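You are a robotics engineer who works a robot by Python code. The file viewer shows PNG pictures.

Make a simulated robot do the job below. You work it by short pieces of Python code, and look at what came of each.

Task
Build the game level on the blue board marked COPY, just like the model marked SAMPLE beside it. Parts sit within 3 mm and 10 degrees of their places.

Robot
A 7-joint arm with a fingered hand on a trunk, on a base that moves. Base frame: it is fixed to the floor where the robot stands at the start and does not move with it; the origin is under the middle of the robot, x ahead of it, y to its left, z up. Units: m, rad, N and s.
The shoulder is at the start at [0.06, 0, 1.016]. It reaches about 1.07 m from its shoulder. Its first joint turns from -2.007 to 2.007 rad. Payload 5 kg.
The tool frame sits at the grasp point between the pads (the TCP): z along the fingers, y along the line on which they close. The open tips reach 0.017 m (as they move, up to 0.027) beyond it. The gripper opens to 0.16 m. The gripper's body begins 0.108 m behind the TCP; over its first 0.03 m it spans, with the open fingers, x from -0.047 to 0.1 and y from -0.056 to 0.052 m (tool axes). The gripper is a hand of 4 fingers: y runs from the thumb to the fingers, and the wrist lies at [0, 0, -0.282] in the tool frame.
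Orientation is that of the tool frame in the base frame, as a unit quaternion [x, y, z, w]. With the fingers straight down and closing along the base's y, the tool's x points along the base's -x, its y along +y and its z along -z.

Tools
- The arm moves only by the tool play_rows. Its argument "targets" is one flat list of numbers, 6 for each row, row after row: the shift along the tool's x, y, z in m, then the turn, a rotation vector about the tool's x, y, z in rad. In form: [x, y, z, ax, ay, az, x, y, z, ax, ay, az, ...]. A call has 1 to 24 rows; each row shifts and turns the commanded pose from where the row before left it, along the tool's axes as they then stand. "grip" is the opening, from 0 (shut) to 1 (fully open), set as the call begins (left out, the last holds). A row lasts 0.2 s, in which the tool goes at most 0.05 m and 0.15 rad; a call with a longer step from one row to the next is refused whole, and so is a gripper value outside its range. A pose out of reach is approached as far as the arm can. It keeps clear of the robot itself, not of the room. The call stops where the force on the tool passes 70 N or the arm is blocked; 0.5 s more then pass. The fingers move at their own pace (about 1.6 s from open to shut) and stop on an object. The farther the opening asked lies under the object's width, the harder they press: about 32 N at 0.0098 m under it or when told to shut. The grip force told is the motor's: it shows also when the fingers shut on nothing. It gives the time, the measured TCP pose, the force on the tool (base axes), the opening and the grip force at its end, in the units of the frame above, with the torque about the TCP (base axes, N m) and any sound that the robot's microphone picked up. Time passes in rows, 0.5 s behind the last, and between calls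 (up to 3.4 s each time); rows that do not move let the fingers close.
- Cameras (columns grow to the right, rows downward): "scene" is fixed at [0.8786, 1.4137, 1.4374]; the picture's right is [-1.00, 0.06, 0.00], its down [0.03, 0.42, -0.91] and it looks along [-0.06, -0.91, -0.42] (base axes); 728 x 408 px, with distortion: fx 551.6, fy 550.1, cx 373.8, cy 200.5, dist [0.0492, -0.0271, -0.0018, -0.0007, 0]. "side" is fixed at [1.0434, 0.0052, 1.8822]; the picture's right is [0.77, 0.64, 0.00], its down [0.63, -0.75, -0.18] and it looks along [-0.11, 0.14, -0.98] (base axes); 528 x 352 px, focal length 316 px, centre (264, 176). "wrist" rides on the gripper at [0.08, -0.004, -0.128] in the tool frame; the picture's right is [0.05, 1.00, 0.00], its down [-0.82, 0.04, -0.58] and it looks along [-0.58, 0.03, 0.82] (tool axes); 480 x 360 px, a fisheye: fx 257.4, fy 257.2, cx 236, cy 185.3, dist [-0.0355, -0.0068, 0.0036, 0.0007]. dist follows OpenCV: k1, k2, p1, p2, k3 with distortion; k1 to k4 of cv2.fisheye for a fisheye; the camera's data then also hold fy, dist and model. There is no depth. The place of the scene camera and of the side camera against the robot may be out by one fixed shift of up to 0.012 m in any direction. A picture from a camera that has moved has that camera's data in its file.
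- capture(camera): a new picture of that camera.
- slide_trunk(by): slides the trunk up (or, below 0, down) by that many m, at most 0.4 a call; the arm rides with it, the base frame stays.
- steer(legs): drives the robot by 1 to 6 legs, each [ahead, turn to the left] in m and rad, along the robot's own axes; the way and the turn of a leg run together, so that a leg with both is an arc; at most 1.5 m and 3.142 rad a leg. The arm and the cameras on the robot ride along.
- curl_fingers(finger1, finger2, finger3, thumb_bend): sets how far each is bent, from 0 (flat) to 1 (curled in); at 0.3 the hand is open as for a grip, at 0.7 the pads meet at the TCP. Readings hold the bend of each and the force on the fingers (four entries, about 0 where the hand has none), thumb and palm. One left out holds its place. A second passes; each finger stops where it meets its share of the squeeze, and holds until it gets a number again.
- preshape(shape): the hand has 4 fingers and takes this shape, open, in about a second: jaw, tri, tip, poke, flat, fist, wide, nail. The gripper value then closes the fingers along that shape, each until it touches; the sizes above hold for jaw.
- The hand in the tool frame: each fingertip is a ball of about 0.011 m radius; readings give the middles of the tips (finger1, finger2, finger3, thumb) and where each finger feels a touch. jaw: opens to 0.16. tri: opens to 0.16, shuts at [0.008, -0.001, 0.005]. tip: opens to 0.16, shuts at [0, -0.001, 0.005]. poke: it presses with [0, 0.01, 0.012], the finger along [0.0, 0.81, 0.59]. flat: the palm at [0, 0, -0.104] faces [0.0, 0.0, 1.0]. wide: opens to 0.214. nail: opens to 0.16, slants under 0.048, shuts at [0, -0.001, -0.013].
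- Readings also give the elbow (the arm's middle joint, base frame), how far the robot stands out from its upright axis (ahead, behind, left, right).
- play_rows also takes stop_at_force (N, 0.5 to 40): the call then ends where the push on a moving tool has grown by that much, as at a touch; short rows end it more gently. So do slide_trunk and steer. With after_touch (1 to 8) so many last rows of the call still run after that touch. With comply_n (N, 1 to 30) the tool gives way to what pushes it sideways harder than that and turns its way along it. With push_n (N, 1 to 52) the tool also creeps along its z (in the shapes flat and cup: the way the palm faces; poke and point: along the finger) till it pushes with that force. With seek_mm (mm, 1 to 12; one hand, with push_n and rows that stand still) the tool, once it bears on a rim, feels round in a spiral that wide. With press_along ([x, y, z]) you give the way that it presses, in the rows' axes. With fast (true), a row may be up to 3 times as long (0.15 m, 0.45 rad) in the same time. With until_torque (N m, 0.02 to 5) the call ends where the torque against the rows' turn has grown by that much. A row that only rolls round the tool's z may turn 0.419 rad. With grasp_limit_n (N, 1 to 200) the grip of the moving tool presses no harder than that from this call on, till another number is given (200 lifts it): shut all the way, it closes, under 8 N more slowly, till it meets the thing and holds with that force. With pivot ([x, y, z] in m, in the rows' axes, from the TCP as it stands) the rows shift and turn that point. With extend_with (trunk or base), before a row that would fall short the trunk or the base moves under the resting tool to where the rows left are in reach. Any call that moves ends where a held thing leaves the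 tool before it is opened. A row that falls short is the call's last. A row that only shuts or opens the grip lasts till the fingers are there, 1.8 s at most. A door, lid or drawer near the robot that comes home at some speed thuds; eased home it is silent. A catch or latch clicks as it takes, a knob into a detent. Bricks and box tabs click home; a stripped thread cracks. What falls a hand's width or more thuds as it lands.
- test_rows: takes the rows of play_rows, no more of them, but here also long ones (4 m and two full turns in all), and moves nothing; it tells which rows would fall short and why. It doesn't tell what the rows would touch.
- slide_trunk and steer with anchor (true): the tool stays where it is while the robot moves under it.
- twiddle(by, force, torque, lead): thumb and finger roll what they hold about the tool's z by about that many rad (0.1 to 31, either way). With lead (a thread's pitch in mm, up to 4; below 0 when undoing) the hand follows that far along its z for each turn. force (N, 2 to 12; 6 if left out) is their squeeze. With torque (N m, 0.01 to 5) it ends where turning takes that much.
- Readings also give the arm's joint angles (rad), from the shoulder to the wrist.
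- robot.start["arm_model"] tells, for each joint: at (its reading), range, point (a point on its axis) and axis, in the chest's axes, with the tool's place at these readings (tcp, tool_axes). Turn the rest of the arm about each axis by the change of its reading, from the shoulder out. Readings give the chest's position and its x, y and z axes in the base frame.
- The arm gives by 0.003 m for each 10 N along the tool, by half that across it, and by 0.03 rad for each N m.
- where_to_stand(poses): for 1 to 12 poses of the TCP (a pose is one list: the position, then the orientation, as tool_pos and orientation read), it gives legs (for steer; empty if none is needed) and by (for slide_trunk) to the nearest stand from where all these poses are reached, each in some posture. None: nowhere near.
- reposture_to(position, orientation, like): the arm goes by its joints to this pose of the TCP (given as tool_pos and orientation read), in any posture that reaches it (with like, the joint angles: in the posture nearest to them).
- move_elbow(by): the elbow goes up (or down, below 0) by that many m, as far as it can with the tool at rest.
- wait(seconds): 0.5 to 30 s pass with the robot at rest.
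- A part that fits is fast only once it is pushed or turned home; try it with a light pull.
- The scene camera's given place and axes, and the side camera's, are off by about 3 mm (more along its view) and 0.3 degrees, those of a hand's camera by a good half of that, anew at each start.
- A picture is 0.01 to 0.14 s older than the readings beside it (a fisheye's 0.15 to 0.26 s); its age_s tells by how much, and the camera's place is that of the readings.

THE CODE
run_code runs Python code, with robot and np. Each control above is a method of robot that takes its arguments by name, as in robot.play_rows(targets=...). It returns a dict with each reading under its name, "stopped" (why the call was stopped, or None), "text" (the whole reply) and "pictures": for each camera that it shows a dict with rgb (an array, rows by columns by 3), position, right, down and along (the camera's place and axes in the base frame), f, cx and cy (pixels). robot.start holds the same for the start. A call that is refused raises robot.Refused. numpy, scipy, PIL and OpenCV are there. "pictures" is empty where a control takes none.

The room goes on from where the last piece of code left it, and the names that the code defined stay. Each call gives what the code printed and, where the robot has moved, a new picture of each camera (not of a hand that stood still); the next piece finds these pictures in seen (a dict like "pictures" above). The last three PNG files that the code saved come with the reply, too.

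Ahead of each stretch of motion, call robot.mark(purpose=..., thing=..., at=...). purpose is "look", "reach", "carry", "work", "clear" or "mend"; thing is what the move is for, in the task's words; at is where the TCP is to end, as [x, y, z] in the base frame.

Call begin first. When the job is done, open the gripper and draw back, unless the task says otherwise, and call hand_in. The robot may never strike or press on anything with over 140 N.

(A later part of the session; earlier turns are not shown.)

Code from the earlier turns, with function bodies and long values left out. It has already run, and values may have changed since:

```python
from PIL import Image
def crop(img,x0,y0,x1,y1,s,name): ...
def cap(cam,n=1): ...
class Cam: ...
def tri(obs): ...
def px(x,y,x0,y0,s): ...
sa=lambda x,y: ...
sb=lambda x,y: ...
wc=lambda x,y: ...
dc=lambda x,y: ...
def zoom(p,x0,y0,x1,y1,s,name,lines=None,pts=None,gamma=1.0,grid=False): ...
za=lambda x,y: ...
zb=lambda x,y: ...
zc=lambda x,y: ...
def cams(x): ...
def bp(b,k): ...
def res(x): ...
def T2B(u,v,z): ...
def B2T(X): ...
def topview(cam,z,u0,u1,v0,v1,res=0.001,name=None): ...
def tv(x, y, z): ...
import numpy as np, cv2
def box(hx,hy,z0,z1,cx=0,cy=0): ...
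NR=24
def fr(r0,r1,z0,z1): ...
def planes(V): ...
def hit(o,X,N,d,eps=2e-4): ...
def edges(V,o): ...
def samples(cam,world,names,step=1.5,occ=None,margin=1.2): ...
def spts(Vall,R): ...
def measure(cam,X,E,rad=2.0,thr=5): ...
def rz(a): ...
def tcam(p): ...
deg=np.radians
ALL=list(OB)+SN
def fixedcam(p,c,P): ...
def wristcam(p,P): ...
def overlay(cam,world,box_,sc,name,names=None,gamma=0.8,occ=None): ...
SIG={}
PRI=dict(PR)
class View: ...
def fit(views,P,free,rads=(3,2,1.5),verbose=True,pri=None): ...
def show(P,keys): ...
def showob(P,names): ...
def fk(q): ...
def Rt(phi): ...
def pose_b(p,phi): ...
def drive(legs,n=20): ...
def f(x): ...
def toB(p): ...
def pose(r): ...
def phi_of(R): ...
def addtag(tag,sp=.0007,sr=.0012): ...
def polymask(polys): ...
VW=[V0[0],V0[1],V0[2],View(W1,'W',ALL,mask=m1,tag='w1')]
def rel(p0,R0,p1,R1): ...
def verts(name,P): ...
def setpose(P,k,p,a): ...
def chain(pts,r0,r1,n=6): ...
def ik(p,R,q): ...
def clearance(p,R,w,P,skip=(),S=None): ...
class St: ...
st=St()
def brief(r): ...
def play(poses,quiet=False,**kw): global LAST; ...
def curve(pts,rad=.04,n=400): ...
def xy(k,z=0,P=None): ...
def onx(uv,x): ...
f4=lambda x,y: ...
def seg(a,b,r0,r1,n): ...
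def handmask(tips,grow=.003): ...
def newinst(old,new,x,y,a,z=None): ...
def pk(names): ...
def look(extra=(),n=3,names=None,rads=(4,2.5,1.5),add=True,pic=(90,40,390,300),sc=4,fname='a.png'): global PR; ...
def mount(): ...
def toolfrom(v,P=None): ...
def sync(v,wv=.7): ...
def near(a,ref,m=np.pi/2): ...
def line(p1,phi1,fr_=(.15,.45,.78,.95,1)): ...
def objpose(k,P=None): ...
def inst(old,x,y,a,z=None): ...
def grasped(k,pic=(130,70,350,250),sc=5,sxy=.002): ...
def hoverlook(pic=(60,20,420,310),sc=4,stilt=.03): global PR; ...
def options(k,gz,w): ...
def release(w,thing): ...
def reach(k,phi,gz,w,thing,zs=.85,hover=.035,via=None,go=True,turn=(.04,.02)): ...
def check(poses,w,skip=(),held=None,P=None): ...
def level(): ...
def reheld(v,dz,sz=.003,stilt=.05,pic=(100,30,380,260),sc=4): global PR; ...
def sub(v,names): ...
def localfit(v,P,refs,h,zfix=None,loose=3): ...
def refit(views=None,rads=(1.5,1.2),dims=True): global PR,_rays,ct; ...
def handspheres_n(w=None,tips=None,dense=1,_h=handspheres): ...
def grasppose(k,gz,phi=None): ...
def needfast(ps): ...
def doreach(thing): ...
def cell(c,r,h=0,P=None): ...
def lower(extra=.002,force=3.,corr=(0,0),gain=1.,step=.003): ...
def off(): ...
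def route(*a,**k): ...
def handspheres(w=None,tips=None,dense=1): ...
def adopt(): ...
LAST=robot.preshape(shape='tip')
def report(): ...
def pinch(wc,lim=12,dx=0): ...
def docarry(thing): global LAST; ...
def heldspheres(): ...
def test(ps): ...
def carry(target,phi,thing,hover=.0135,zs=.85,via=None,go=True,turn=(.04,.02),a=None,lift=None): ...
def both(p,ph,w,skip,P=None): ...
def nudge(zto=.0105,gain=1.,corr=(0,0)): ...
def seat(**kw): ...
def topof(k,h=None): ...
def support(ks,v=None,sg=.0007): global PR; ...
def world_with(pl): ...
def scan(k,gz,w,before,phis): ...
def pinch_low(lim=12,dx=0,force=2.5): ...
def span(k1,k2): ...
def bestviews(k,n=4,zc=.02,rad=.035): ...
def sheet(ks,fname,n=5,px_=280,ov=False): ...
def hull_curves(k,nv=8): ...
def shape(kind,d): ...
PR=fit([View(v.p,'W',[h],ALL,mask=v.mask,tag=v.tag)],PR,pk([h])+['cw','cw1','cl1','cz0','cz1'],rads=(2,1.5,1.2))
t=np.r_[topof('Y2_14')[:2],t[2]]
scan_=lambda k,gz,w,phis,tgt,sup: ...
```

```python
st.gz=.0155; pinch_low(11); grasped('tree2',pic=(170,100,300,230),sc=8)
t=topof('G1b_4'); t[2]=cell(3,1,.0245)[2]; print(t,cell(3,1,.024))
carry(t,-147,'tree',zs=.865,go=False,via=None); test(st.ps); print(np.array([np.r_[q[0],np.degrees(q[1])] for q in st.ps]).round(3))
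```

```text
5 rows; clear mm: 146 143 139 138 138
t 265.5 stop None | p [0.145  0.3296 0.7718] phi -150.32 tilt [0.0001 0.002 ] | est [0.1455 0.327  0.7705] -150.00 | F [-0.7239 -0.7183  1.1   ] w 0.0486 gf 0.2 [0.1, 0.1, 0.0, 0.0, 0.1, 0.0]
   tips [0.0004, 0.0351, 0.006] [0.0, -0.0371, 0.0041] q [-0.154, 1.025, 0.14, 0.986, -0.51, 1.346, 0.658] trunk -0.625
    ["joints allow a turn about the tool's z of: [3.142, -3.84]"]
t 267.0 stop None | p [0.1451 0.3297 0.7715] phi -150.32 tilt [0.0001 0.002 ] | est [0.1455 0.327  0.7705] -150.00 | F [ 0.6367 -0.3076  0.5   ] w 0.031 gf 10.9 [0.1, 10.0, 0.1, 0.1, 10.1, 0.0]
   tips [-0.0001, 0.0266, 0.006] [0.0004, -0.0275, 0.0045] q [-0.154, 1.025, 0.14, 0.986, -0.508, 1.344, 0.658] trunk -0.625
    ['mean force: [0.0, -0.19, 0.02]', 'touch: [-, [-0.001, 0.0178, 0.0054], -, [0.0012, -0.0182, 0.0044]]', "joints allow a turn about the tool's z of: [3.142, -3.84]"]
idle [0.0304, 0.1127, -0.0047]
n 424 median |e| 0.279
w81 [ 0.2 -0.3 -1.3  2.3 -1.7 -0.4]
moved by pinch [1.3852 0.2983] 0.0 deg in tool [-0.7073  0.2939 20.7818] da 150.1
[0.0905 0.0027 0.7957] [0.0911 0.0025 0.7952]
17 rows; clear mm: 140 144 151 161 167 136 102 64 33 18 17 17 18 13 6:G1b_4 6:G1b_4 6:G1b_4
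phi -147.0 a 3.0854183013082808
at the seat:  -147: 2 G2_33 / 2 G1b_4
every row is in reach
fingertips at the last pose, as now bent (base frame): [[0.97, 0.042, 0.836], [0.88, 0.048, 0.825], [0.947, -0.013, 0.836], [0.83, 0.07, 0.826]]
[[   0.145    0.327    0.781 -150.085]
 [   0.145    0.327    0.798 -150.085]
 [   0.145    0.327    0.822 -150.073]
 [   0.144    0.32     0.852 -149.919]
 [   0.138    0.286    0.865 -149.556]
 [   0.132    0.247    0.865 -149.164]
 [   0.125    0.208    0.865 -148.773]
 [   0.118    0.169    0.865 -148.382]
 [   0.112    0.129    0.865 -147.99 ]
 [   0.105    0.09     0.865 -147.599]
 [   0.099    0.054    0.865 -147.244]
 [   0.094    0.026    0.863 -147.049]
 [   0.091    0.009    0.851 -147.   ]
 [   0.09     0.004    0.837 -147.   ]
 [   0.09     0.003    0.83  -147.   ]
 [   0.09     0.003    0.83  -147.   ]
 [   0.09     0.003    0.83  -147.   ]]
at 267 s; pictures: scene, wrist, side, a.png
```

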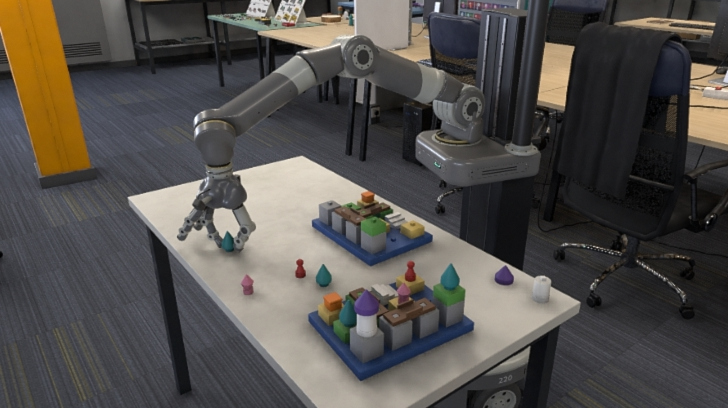

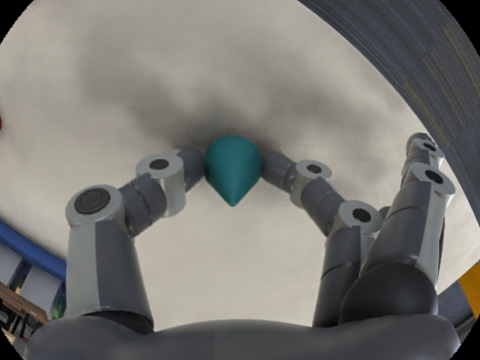

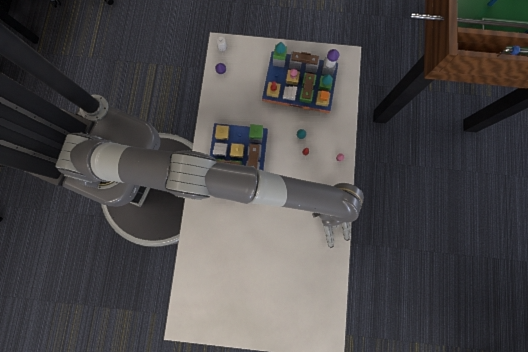

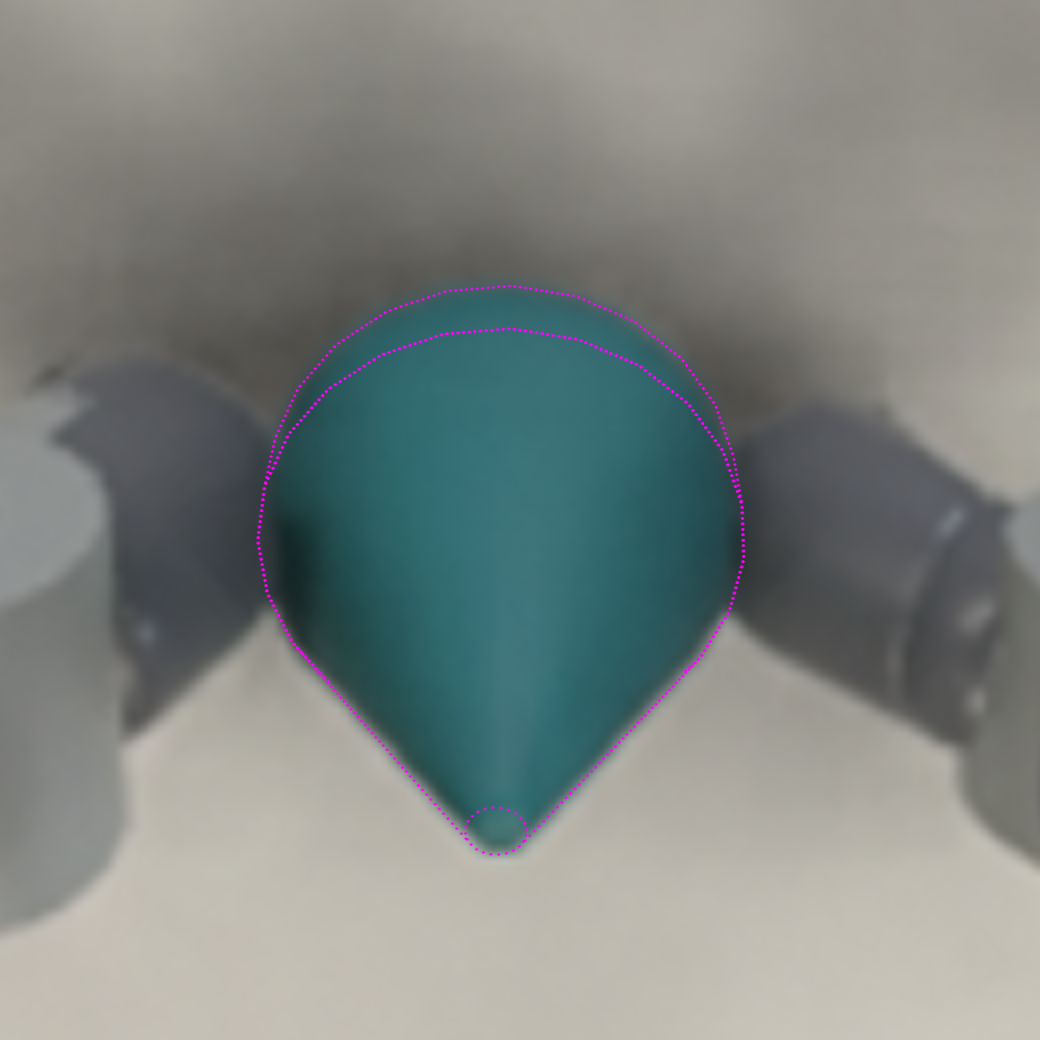

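```python
docarry('tree'); support(['G1b_4'],sg=.0004); t=np.r_[topof('G1b_4')[:2],t[2]]; st.target=(t,st.target[1]); print(off()*1000)
overlay(st.v.cam(PR),{k:verts(k,PR) for k in ALL},(180,100,290,215),9,'b.png')
```

```text
t 270.7 stop None | p [0.0887 0.0039 0.8287] phi -147.17 tilt [-0.002  0.004] | est [0.0895 0.0034 0.8296] -147.00 | F [-0.0544  0.2776 -0.3   ] w 0.031 gf 11.3 [0.1, 10.2, 0.0, 0.0, 10.2, 0.0]
   tips [-0.0001, 0.0266, 0.006] [0.0004, -0.0275, 0.0045] q [-0.091, 0.201, 0.222, 2.248, -0.276, 0.815, 0.845] trunk -0.625
    ['mean force: [0.56, 0.37, -0.18]', 'touch: [-, [-0.0011, 0.0185, 0.0058], -, [0.0011, -0.0181, 0.0039]]', "joints allow a turn about the tool's z of: [2.269, -4.363]"]
idle [0.0293, 0.0963, 0.0042]
n 2486 median |e| 0.275
n 120 median |e| 0.181
w82 [ 0.9  0.1  0.   3.3  2.  -1.4] held - predicted [-0.47 -0.07 -0.02] da 0.0 tilt deg [-0.6  1. ]
held - target [-1.64  0.19 13.13] yaw -0.1
n 141 median |e| 0.215
G1b_4 moved [-0.05 -0.16  0.  ] yaw -0.0 sd [np.float64(0.08), np.float64(0.08)]
[-1.5933  0.3503 13.1343]
at 271 s; pictures: scene, wrist, side, a.png, b.png
```

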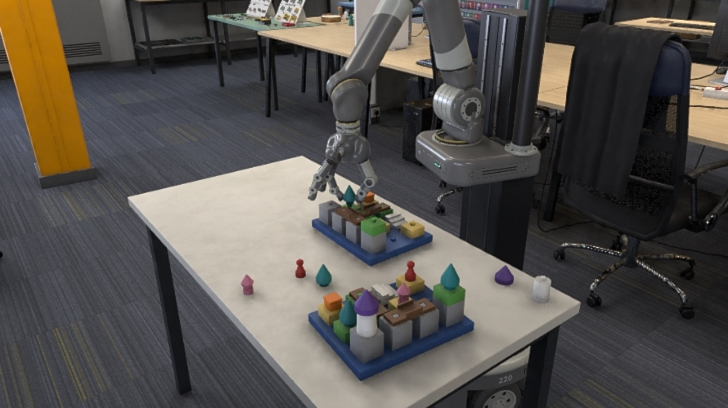

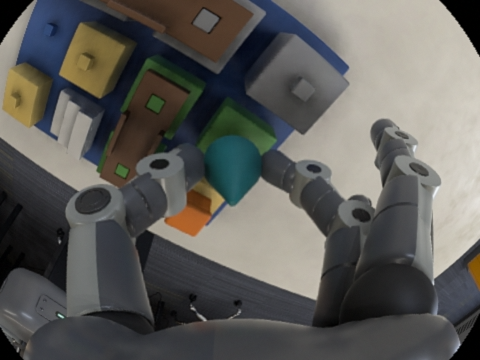

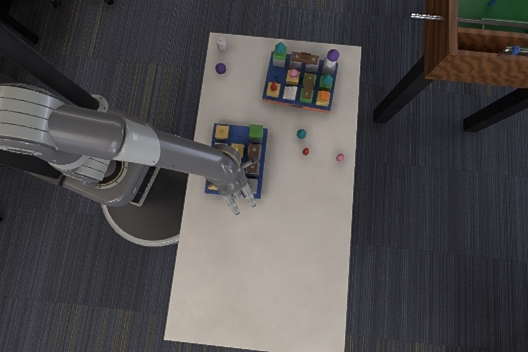

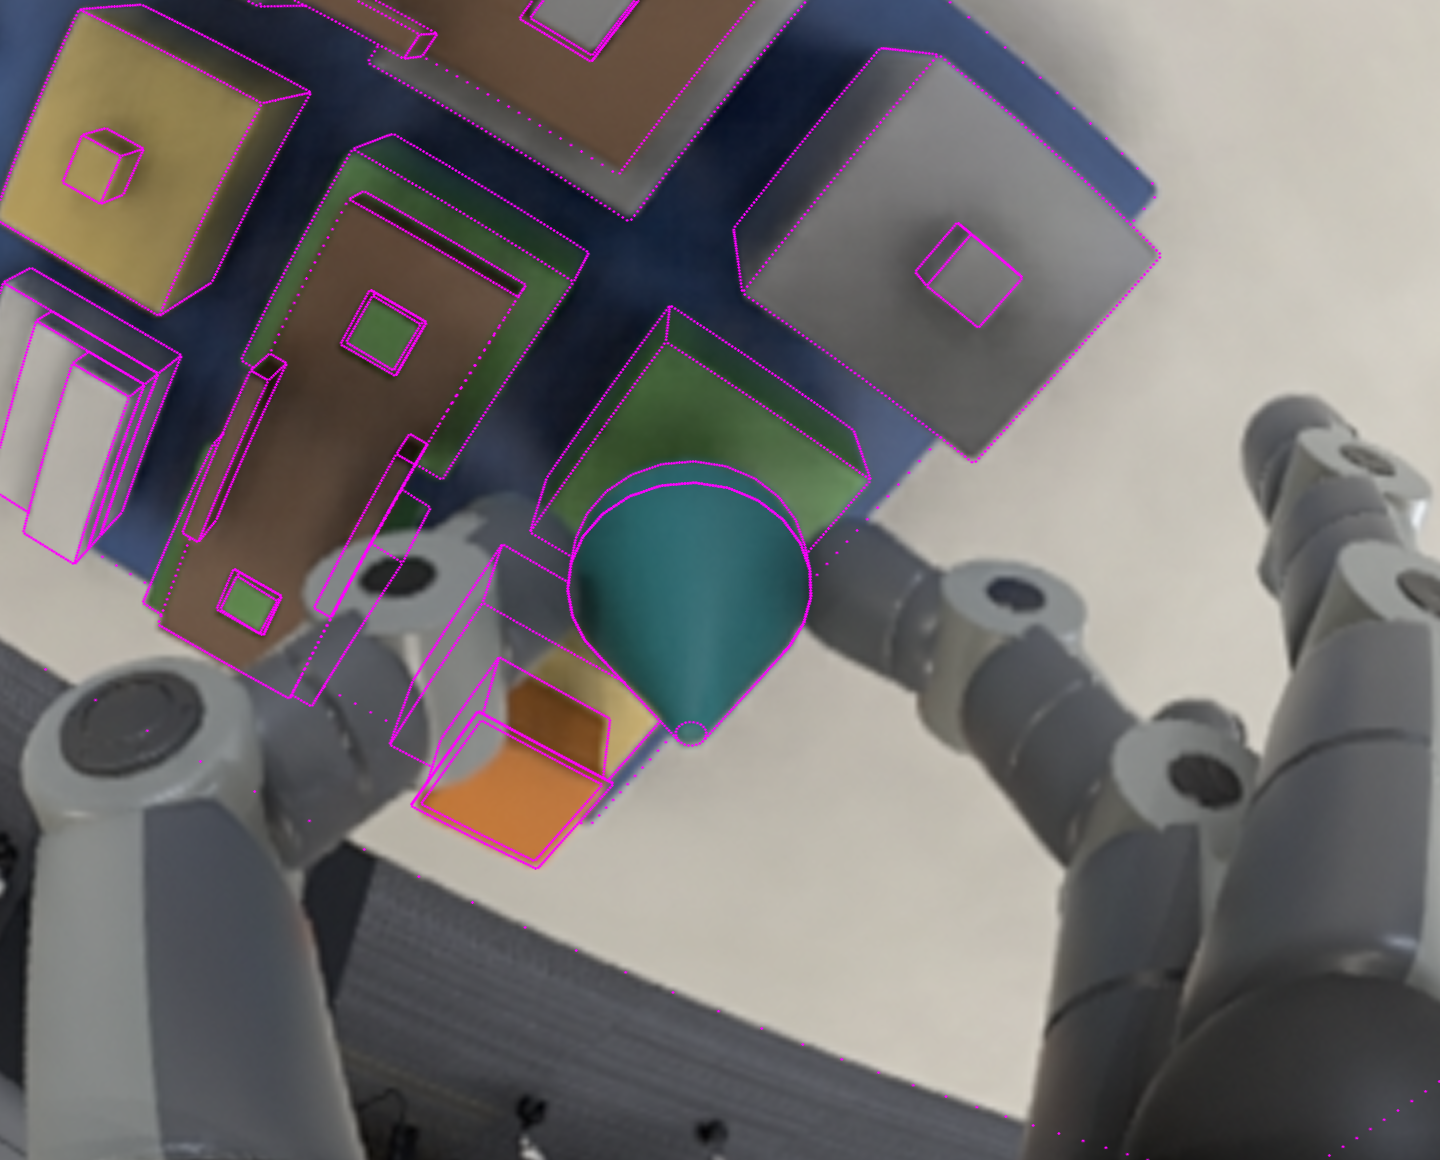

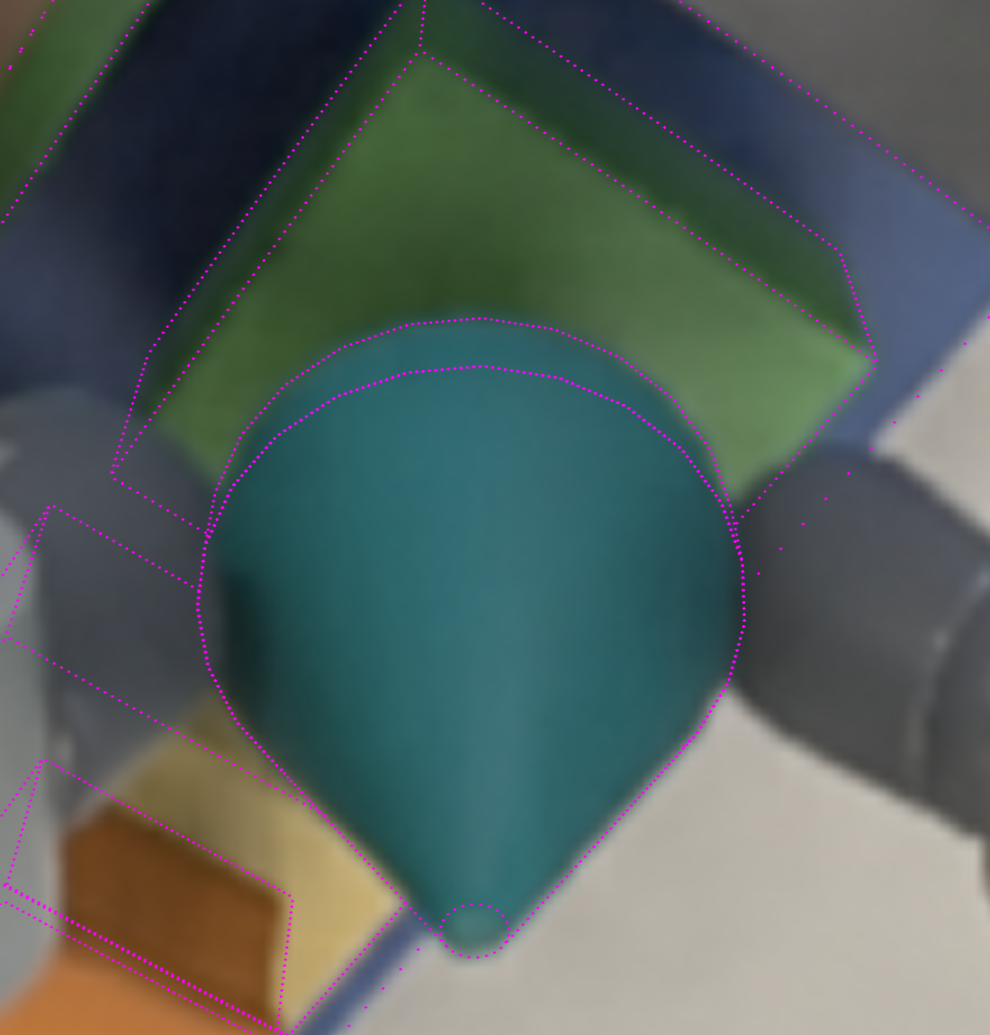

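```python
nudge(.0102,gain=.9)
if np.abs(off()[:2]).max()<.0013: lower(gain=.8,force=2.5,extra=.001)
```

```text
n 2539 median |e| 0.302
n 120 median |e| 0.152
w83 [ 1.2 -1.   0.8  2.6  0.1 -1.2] held - predicted [-0.45 -0.04 -0.03] da 0.0 tilt deg [-0.5  0.9]
held - target [-0.08 -0.01 11.22] yaw -0.1
asked [ 1.43 -0.32 -2.93] got [ 1.51 -0.36 -1.91] F [-0.7, -0.5, -0.5]
t 273.5 stop stopped in row 3: the force on the tool changed by as much as was asked; the commanded pose now lies on the row's line, as far along as the tool got | p [0.0908 0.0037 0.8254] phi -147.17 tilt [-0.002  0.004] | est [0.0908 0.0037 0.8254] -147.17 | F [-0.7769 -0.0801  0.5   ] w 0.0314 gf 10.9 [0.0, 11.2, 0.1, 0.1, 11.0, 0.0]
   tips [-0.0005, 0.0254, 0.0059] [0.0004, -0.0275, 0.0045] q [-0.091, 0.211, 0.218, 2.251, -0.276, 0.799, 0.85] trunk -0.625
    ['touch: [-, [-0.0016, 0.0186, 0.0066], -, [0.0007, -0.0175, 0.0041]]', "joints allow a turn about the tool's z of: [2.269, -4.363]", "stopped in row 3: the force on the tool changed by as much as was asked; the commanded pose now lies on the row's line, as far along as the tool got"]
n 2514 median |e| 0.305
n 123 median |e| 0.12
w84 [ 0.5 -0.8  0.1  3.   1.5 -0. ] held - predicted [-0.29 -0.25  0.02] da 0.0 tilt deg [-0.5  0.2]
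held - target [-0.06  0.06  8.15] yaw -0.1
at 273 s; pictures: scene, wrist, side, a.png
```

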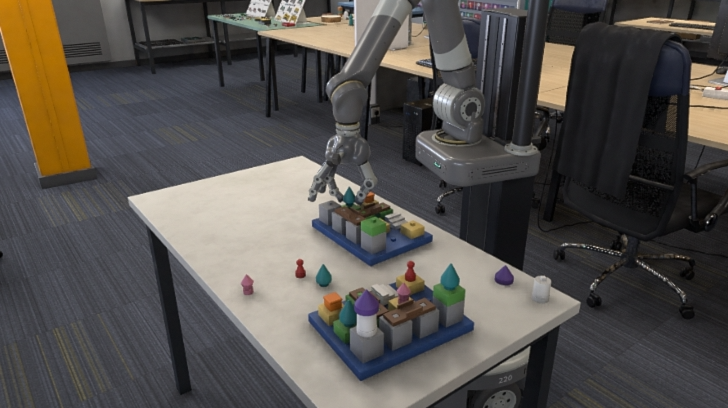

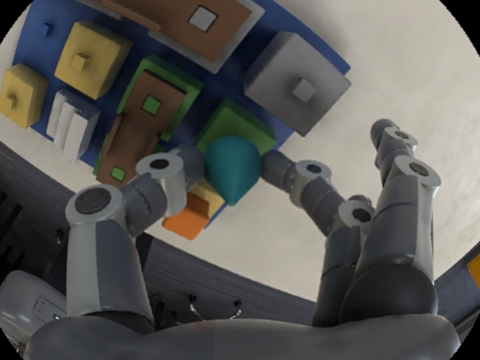

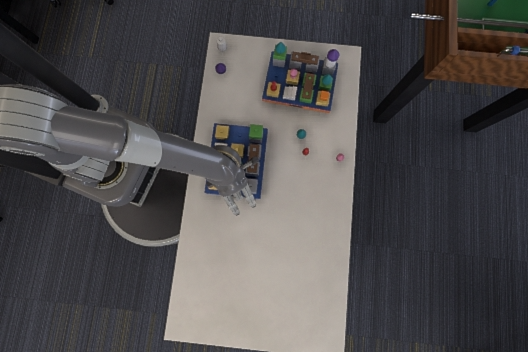

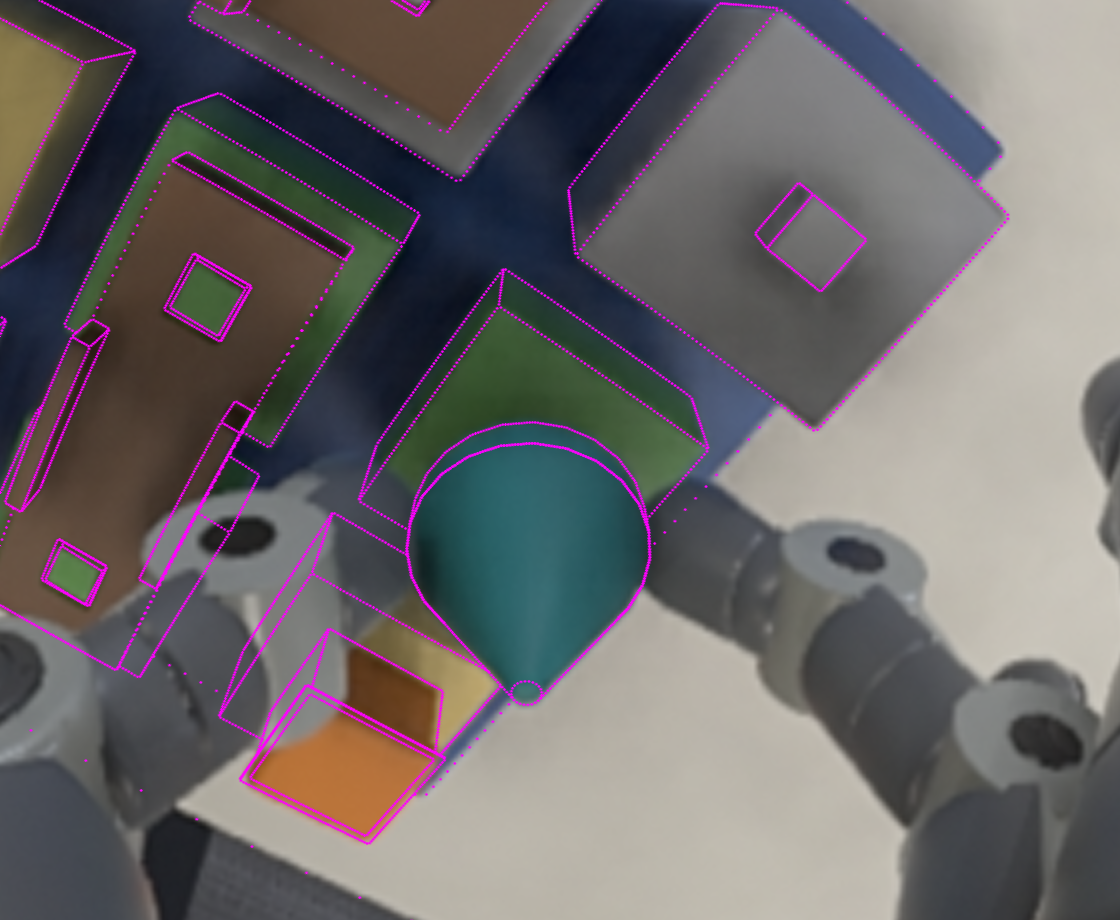

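```python
def footsheet(items,fname,px_=460,zc=.008,half=.02,ncol=3):
    ims=[]
    for k,tag in items:
        v=[v for v in VW if (v.tag or v.c)==tag][0]; c=v.cam(PR); V=verts(k,PR)[0]; ctr=V[:NR].mean(0)+[0,0,zc]; uv=c.proj(V); s=np.ptp(uv,axis=0).max()*.8; q=c.proj(ctr[None])[0]
        im=zoom(v.p,q[0]-s,q[1]-s,q[0]+s,q[1]+s,px_/(2*s),None).astype(float); im=cv2.resize(im,(px_,px_))
        g=im.mean(2); m=g[px_//3:2*px_//3,px_//3:2*px_//3]; lo,hi=np.percentile(m,1)-8,np.percentile(m,99)+12; im=np.clip((g-lo)/(hi-lo),0,1)[...,None].repeat(3,2)*255
        im=im.astype(np.uint8); cv2.putText(im,k+' '+tag,(2,14),0,.5,(255,0,0)); ims.append(im)
    ims+=[np.zeros_like(ims[0])]*(-len(ims)%ncol)
    Image.fromarray(np.vstack([np.hstack(ims[i:i+ncol]) for i in range(0,len(ims),ncol)])).save(fname)
footsheet([('s_red00','w26'),('red','w51'),('red','w55'),('pink','w23'),('pink','w18'),('pink','w59')],'a.png')
footsheet([('tower','w0'),('tower','S'),('s_tower32','S'),('tower','w26'),('tower','w27'),('roof','w26')],'b.png')
```

```text
at 273 s; pictures: a.png, b.png
```

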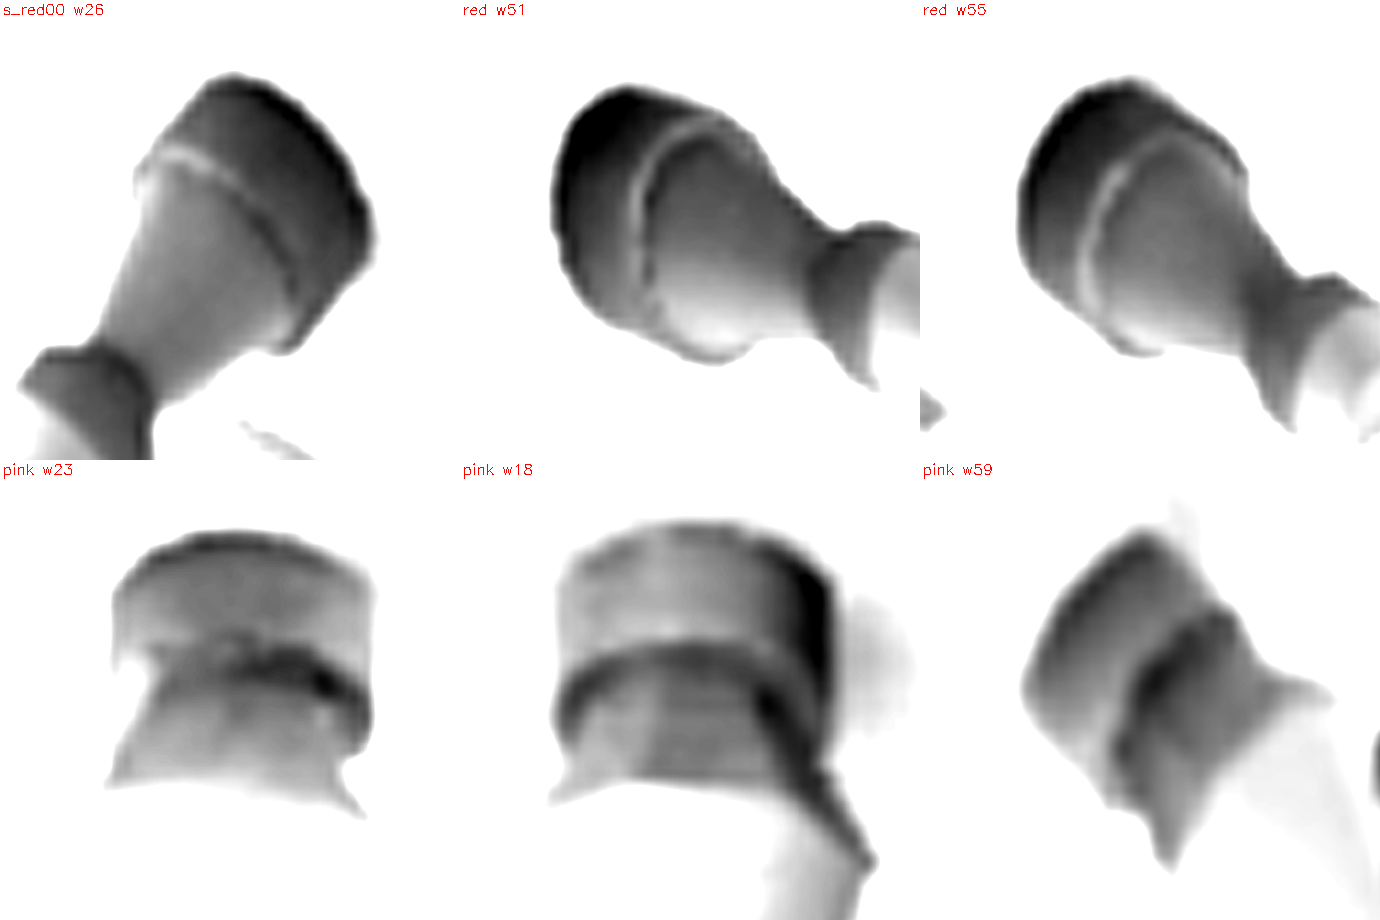

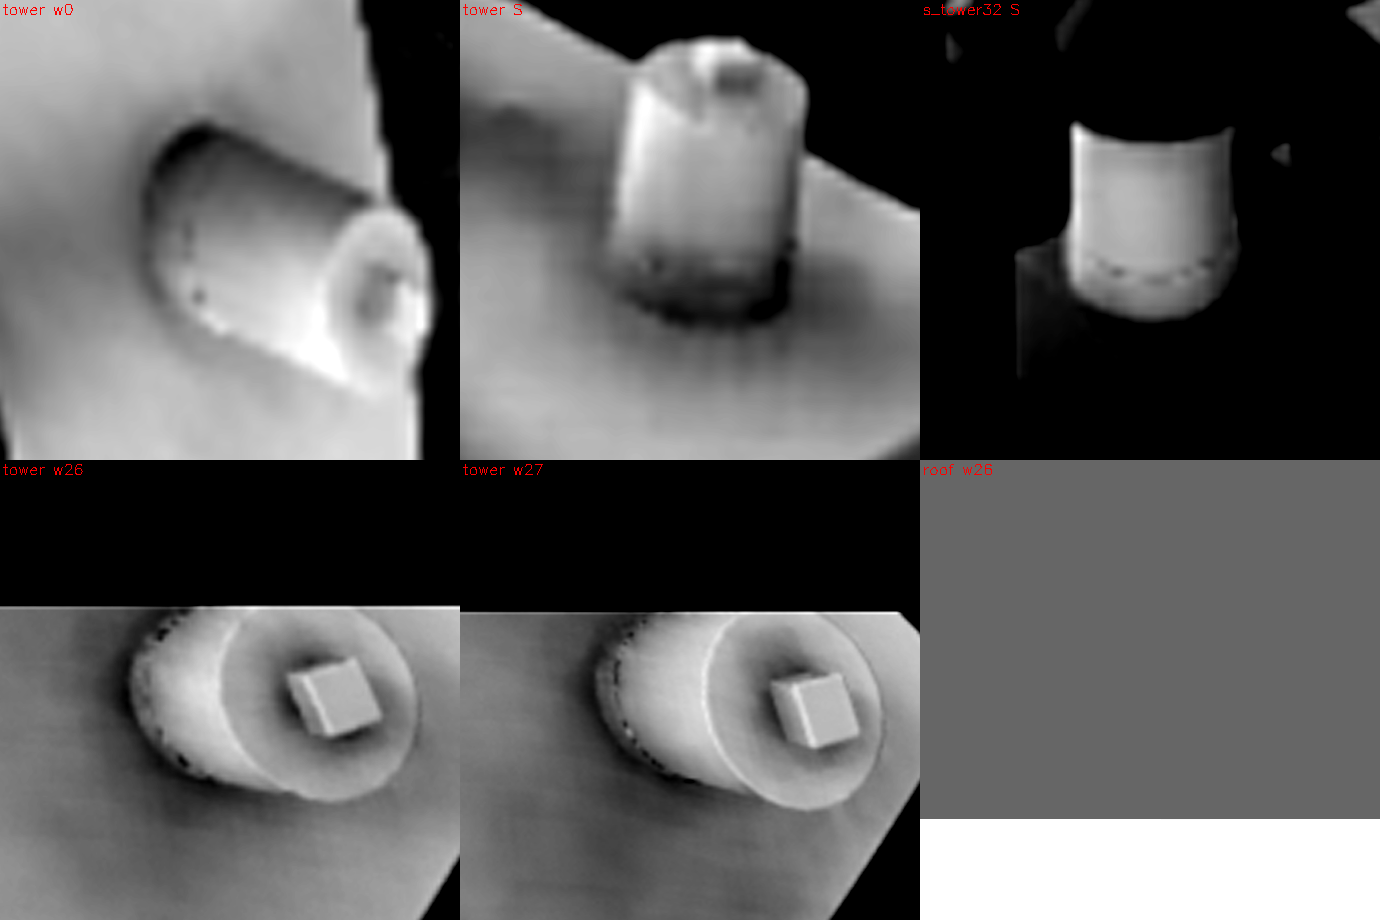

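```python
print({k:round((np.degrees(PR[k+'.a'])+45)%90-45,1) for k in ['Y1','Y2','Y3','G1','G1b','G2','G3','G4','S1','S2','S3','S4','stairs','chest','br1','br2','tower']})
vt=[View(v.p,v.c,['tower'],v.present,mask=v.mask,tag=v.tag) for v in VW if v.tag in('w26','w27','w0') or v.c!='W']
for a0 in(0,22,45,67):
    P2=dict(PR); P2['tower.a']=deg(a0); pri=dict(PRI); pri['tower.a']=deg(a0); SIG['tower.a']=.5
    P2=fit(vt,P2,pk(['tower']),rads=(3,2,1.5),pri=pri); print(a0,np.degrees(P2['tower.a']),xy('tower',0,P2),(np.abs(fit.e)<.4).sum())
# tree profile
td=['tr0','tz0','tr1','tzb','tr2','tz1']
vs=[View(v.p,v.c,[k for k in v.present if k.startswith('tree') and k+'.z' not in PR],v.present,mask=v.mask,tag=v.tag) for v in VW]; vs=[v for v in vs if v.names]
nm=sorted({k for v in vs for k in v.names}); print(nm)
P2=fit(vs,PR,pk(nm)+td,rads=(1.5,1.2)); show(P2,td)
p,R=objpose('G1b_4'); print('stud top',p[2]+PR['h1']+PR['sh'],'tree base',objpose(st.held)[0])
im=[overlay(v.cam(PR),{k:verts(k,PR) for k in v.present if k.startswith('tree2')},(195,105,270,215),8,None) for v in VW if v.tag in('w80','w81')]
Image.fromarray(np.hstack(im)).save('a.png')
```

```text
{'Y1': np.float64(32.2), 'Y2': np.float64(30.7), 'Y3': np.float64(25.0), 'G1': np.float64(-3.3), 'G1b': np.float64(-6.5), 'G2': np.float64(-25.5), 'G3': np.float64(-2.5), 'G4': np.float64(-12.6), 'S1': np.float64(8.3), 'S2': np.float64(-18.2), 'S3': np.float64(43.7), 'S4': np.float64(5.8), 'stairs': np.float64(-31.0), 'chest': np.float64(-13.0), 'br1': np.float64(1.7), 'br2': np.float64(2.4), 'tower': np.float64(-11.0)}
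n 555 median |e| 0.532
0 1.913767748365714 [-0.4506 -0.1099  0.    ] 215
n 566 median |e| 0.503
22 25.07539493514284 [-0.4506 -0.11    0.    ] 243
n 593 median |e| 0.481
45 52.67750171566152 [-0.4508 -0.1098  0.    ] 251
n 594 median |e| 0.485
67 52.72521287986188 [-0.4508 -0.1098  0.    ] 249
['tree1', 'tree2', 'tree2_77']
n 3944 median |e| 0.187
tr0=11.3  tz0=10.9  tr1=18.2  tzb=18.3  tr2=1.9  tz1=51.3
stud top 0.8033494213668328 tree base [0.0904 0.0026 0.8039]
at 273 s; pictures: a.png
```

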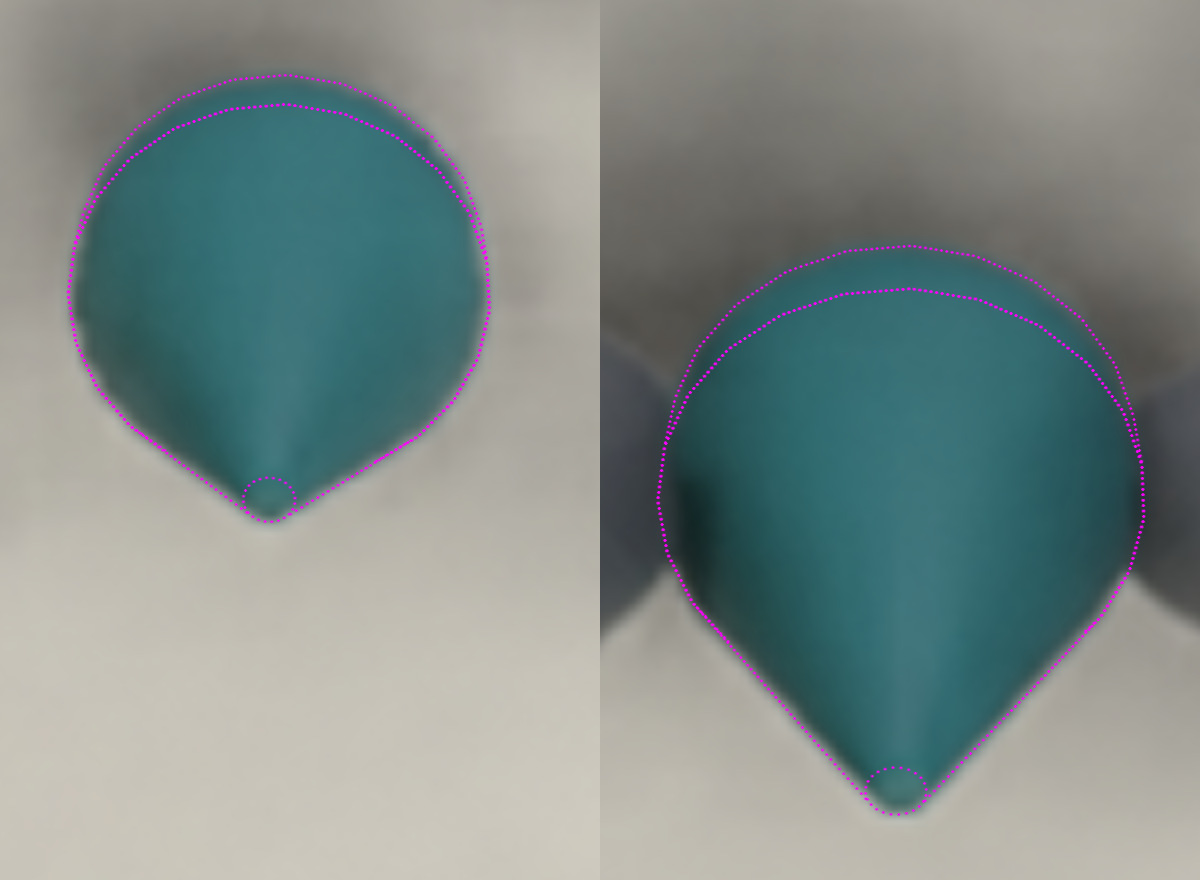

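```python
robot.mark(purpose='work',thing='tree',at=toB(st.p-[0,0,.008]))
def spiral(R=.0014,n=18,turns=2.,th0=0.):
    ps=[(st.p.copy(),st.phi)]*2
    for i in range(1,n+1):
        th=th0+2*np.pi*turns*(i-1)/n; r=R*(.4+.6*i/n)
        ps.append((st.p+Rt(st.phi)@[r*np.cos(th),r*np.sin(th),0],st.phi))
    return ps+[(st.p.copy(),st.phi)]*2
r=play(spiral(),push_n=2.); print(r['text'][-400:]); st.v=hoverlook(pic=(100,30,380,260))
```

```text
t 278.2 stop None | p [0.0896 0.002  0.8251] phi -147.17 tilt [-0.002  0.004] | est [0.0896 0.002  0.8251] -147.17 | F [-0.3291  0.9443  0.9   ] w 0.0314 gf 10.5 [0.0, 11.2, 0.1, 0.0, 10.7, 0.0]
   tips [-0.0009, 0.0259, 0.006] [0.0004, -0.0275, 0.0045] q [-0.091, 0.208, 0.218, 2.255, -0.274, 0.798, 0.85] trunk -0.625
    ['touch: [-, [-0.0009, 0.0186, 0.0063], -, [0.0008, -0.0188, 0.0041]]', "joints allow a turn about the tool's z of: [2.269, -4.363]"]
s: [-0.091, 0.208, 0.218, 2.255, -0.274, 0.798, 0.85]
elbow: [0.6305, -0.1127, 1.3841]
joints allow a turn about the tool's z of: [2.269, -4.363]
trunk travel left (down, up): [-0.625, 0.365]
robot x, y, heading: [0.4737, -0.1786, 0.296]
stands out: [0.548, 0.302, 0.345, 0.345]
chest position: [0.47, -0.1814, 1.0153]
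chest axes: [[0.9567, 0.291, 0.0], [-0.291, 0.9567, -0.0001], [0.0, 0.0001, 1.0]]
n 2528 median |e| 0.331
n 126 median |e| 0.134
w85 [-0.3 -0.4 -0.4  3.5  2.  -1.7] held - predicted [ 0.14 -0.31  0.16] da 0.0 tilt deg [-1.1 -0.5]
held - target [-0.07 -0.39  7.95] yaw -0.0
at 278 s; pictures: scene, wrist, side, a.png
```

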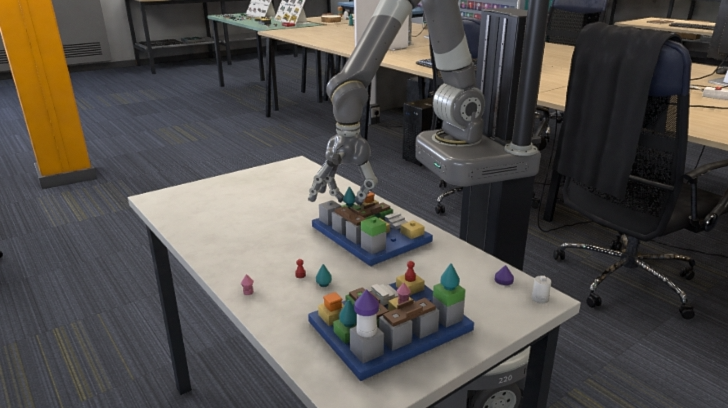

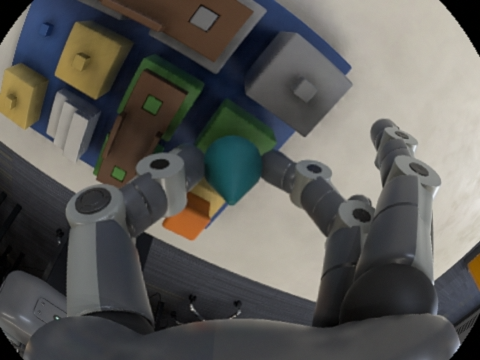

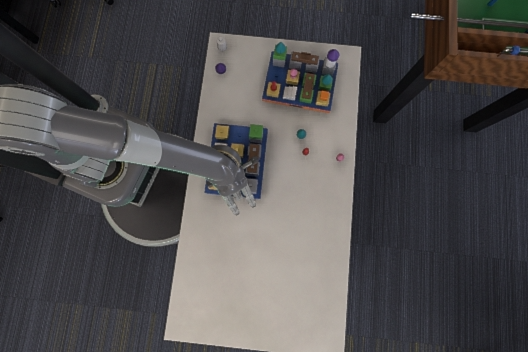

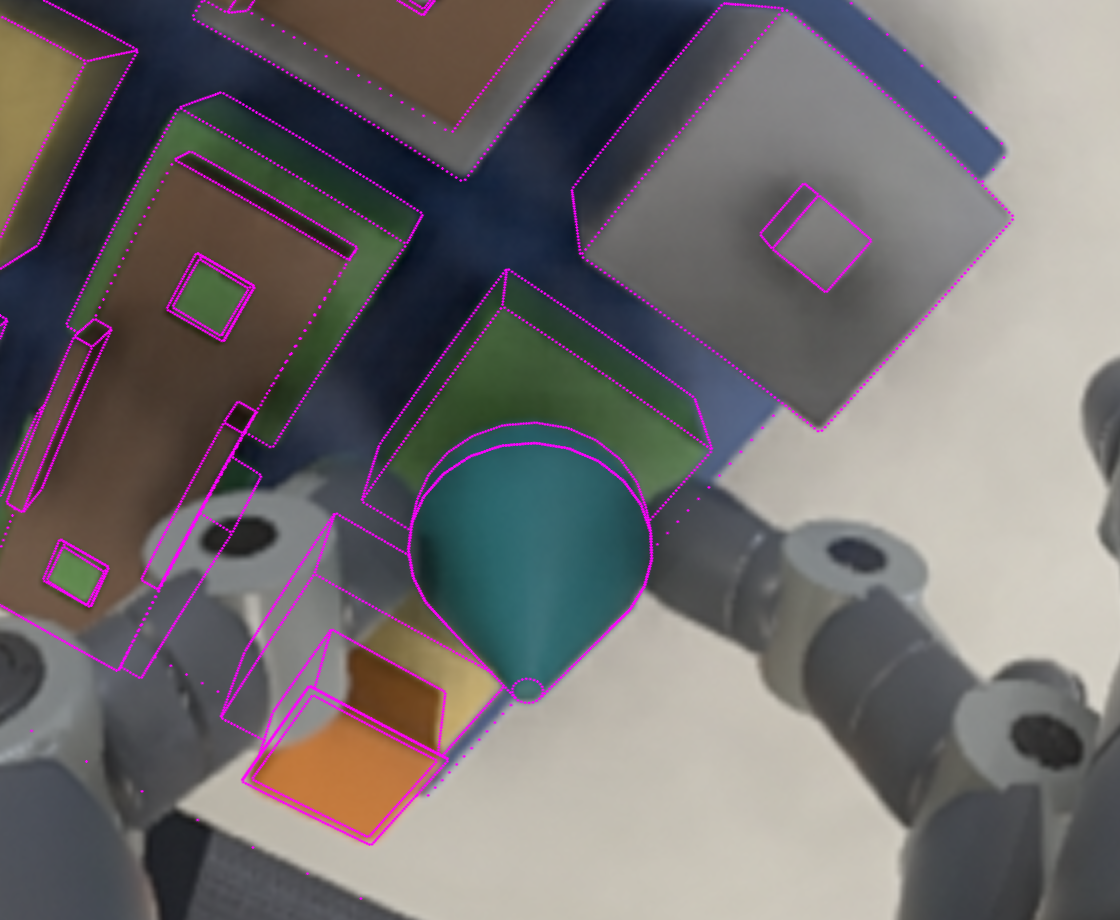

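```python
def twist(dphi,push=2.,rate=3.,gain=.7):
    p,R=objpose(st.held); c=np.r_[p[:2],st.p[2]]; d=np.r_[(st.target[0]-p)[:2]*gain,0]; n=int(np.ceil(abs(dphi)/rate)); e=Rt(st.phi)@st.int; e[2]=0
    ps=[(st.p+d+e-rz(deg(dphi)*i/n)@e,st.phi+deg(dphi)*i/n) for i in range(1,n+1)]; ps+=[ps[-1]]
    z0=pose(LAST)[0][2]; r=play(ps,push_n=push,quiet=True); pm,Rm=pose(r)
    print('phi %.1f'%np.degrees(st.phi),'sank %.1f mm'%((z0-pm[2])*1000),'F',r['contact_force'],[ (k,v) for k,v in r.items() if 'torque' in k],r['stopped'])
    st.v=hoverlook(pic=(100,30,380,260)); return off()[2]
for i in range(2):
    if twist(-18)<.0068 or np.abs(off()[:2]).max()>.0015: break
```

```text
phi -164.8 sank -0.2 mm F [0.0, -0.6, 1.5] [('wrist_torque', [-0.04, -0.02, 0.01])] None
n 2590 median |e| 0.421
n 127 median |e| 0.139
w86 [-2.8 -0.5 -1.   0.7  2.3 38.4] held - predicted [-0.24 -0.22  0.03] da 0.0 tilt deg [-0.7  0.4]
held - target [ 0.01 -0.79  7.85] yaw -15.4
phi -183.3 sank 0.2 mm F [0.3, 0.2, 0.1] [('wrist_torque', [-0.03, 0.02, -0.02])] None
n 2557 median |e| 0.394
n 119 median |e| 0.136
w87 [-2.7 -1.1 -1.8  2.   2.3 24.6] held - predicted [-0.18 -0.18  0.15] da 0.0 tilt deg [-0.8  0.4]
held - target [ 0.08 -0.36  7.47] yaw -34.7
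at 281 s; pictures: scene, wrist, side, a.png
```

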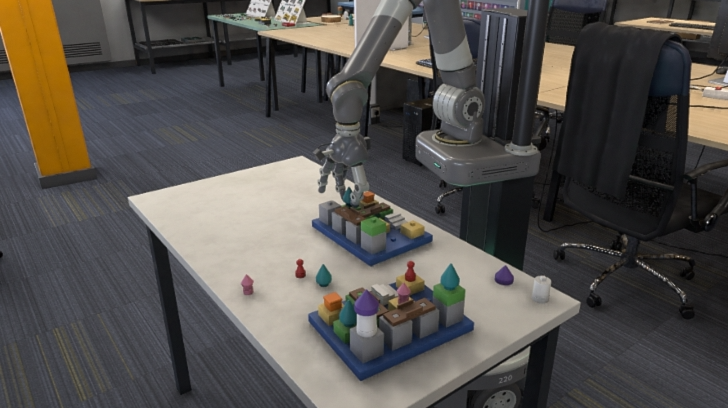

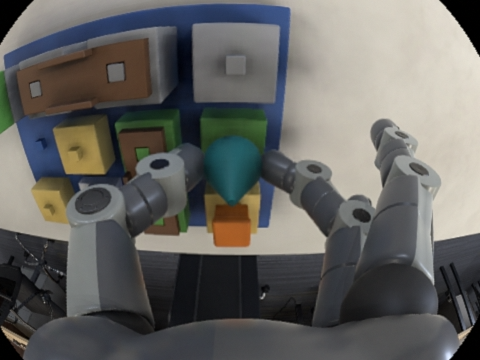

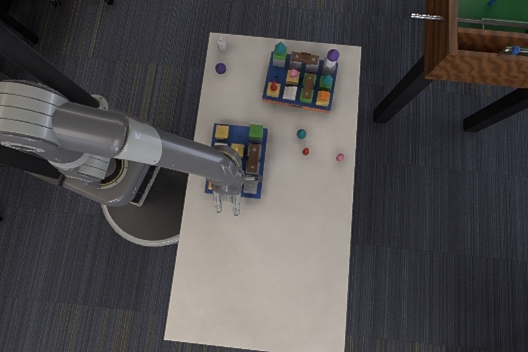

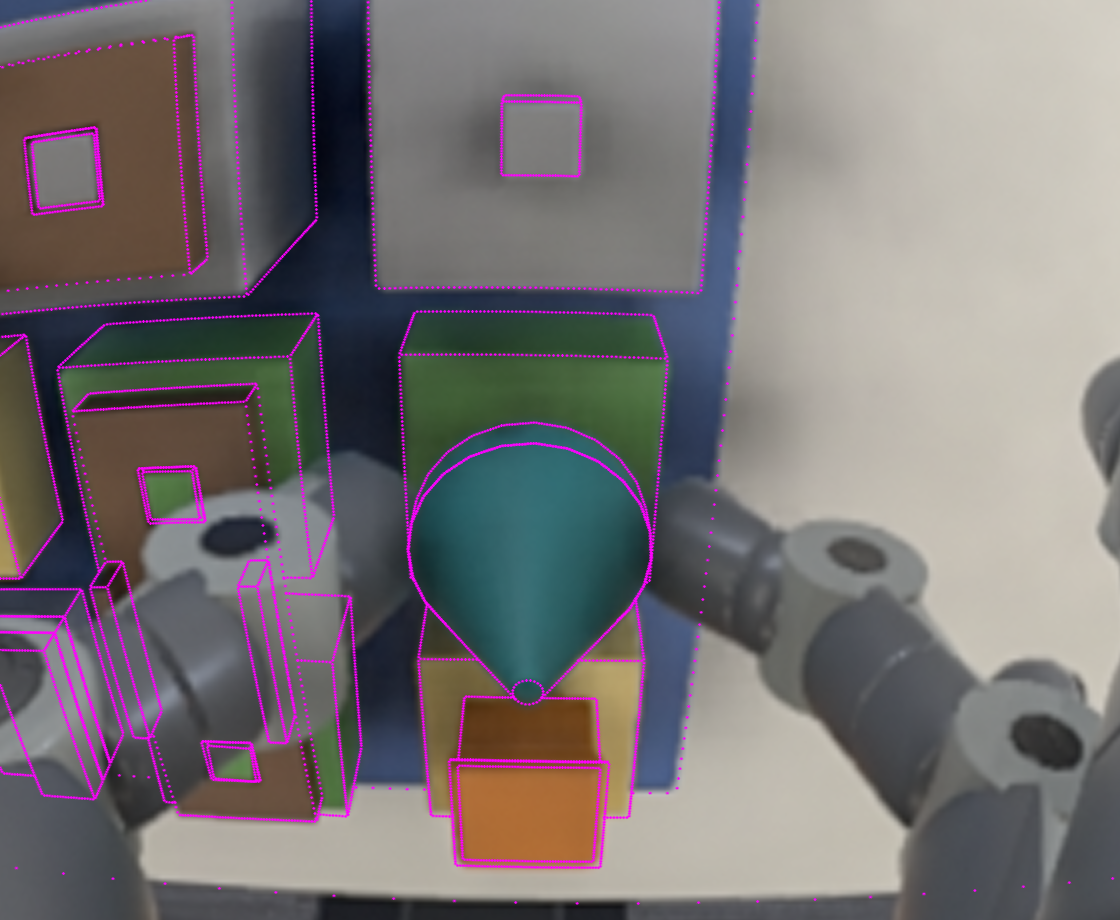

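```python
VW[:]=[v for v in VW if v.tag not in('w86','w87')]
st.phi=near(phi_of(pose(LAST)[1]),st.phi,2*np.pi); st.R=Rt(st.phi); st.p=pose(LAST)[0]
r=play([(st.p-[0,0,z],st.phi) for z in(.0015,.004,.0065,.0085)],stop_at_force=2.5); st.v=hoverlook(pic=(100,30,380,260))
```

```text
t 282.2 stop stopped in row 2: the force on the tool changed by as much as was asked; the commanded pose now lies on the row's line, as far along as the tool got | p [0.0898 0.0034 0.825 ] phi 176.83 tilt [-0.0019  0.0006] | est [0.0898 0.0034 0.825 ] -183.17 | F [ 1.136  -0.2818  1.7   ] w 0.0314 gf 11.0 [0.1, 11.2, 0.0, 0.1, 10.8, 0.1]
   tips [-0.0009, 0.0259, 0.006] [0.0004, -0.0275, 0.0045] q [-0.183, 0.208, 0.119, 2.251, -0.244, 0.796, 1.452] trunk -0.625
    ['touch: [-, [-0.0013, 0.0176, 0.006], -, [0.0013, -0.0181, 0.0036]]', "joints allow a turn about the tool's z of: [1.745, -5.061]", "stopped in row 2: the force on the tool changed by as much as was asked; the commanded pose now lies on the row's line, as far along as the tool got"]
n 2559 median |e| 0.352
n 112 median |e| 0.073
w88 [-0.7 -0.9 -1.7  1.2  1.4 -0.3] held - predicted [-0.2  -0.13  0.13] da 0.0 tilt deg [-0.9  0.3]
held - target [ 0.14 -0.15  7.72] yaw -36.1
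at 282 s; pictures: scene, wrist, side, a.png
```

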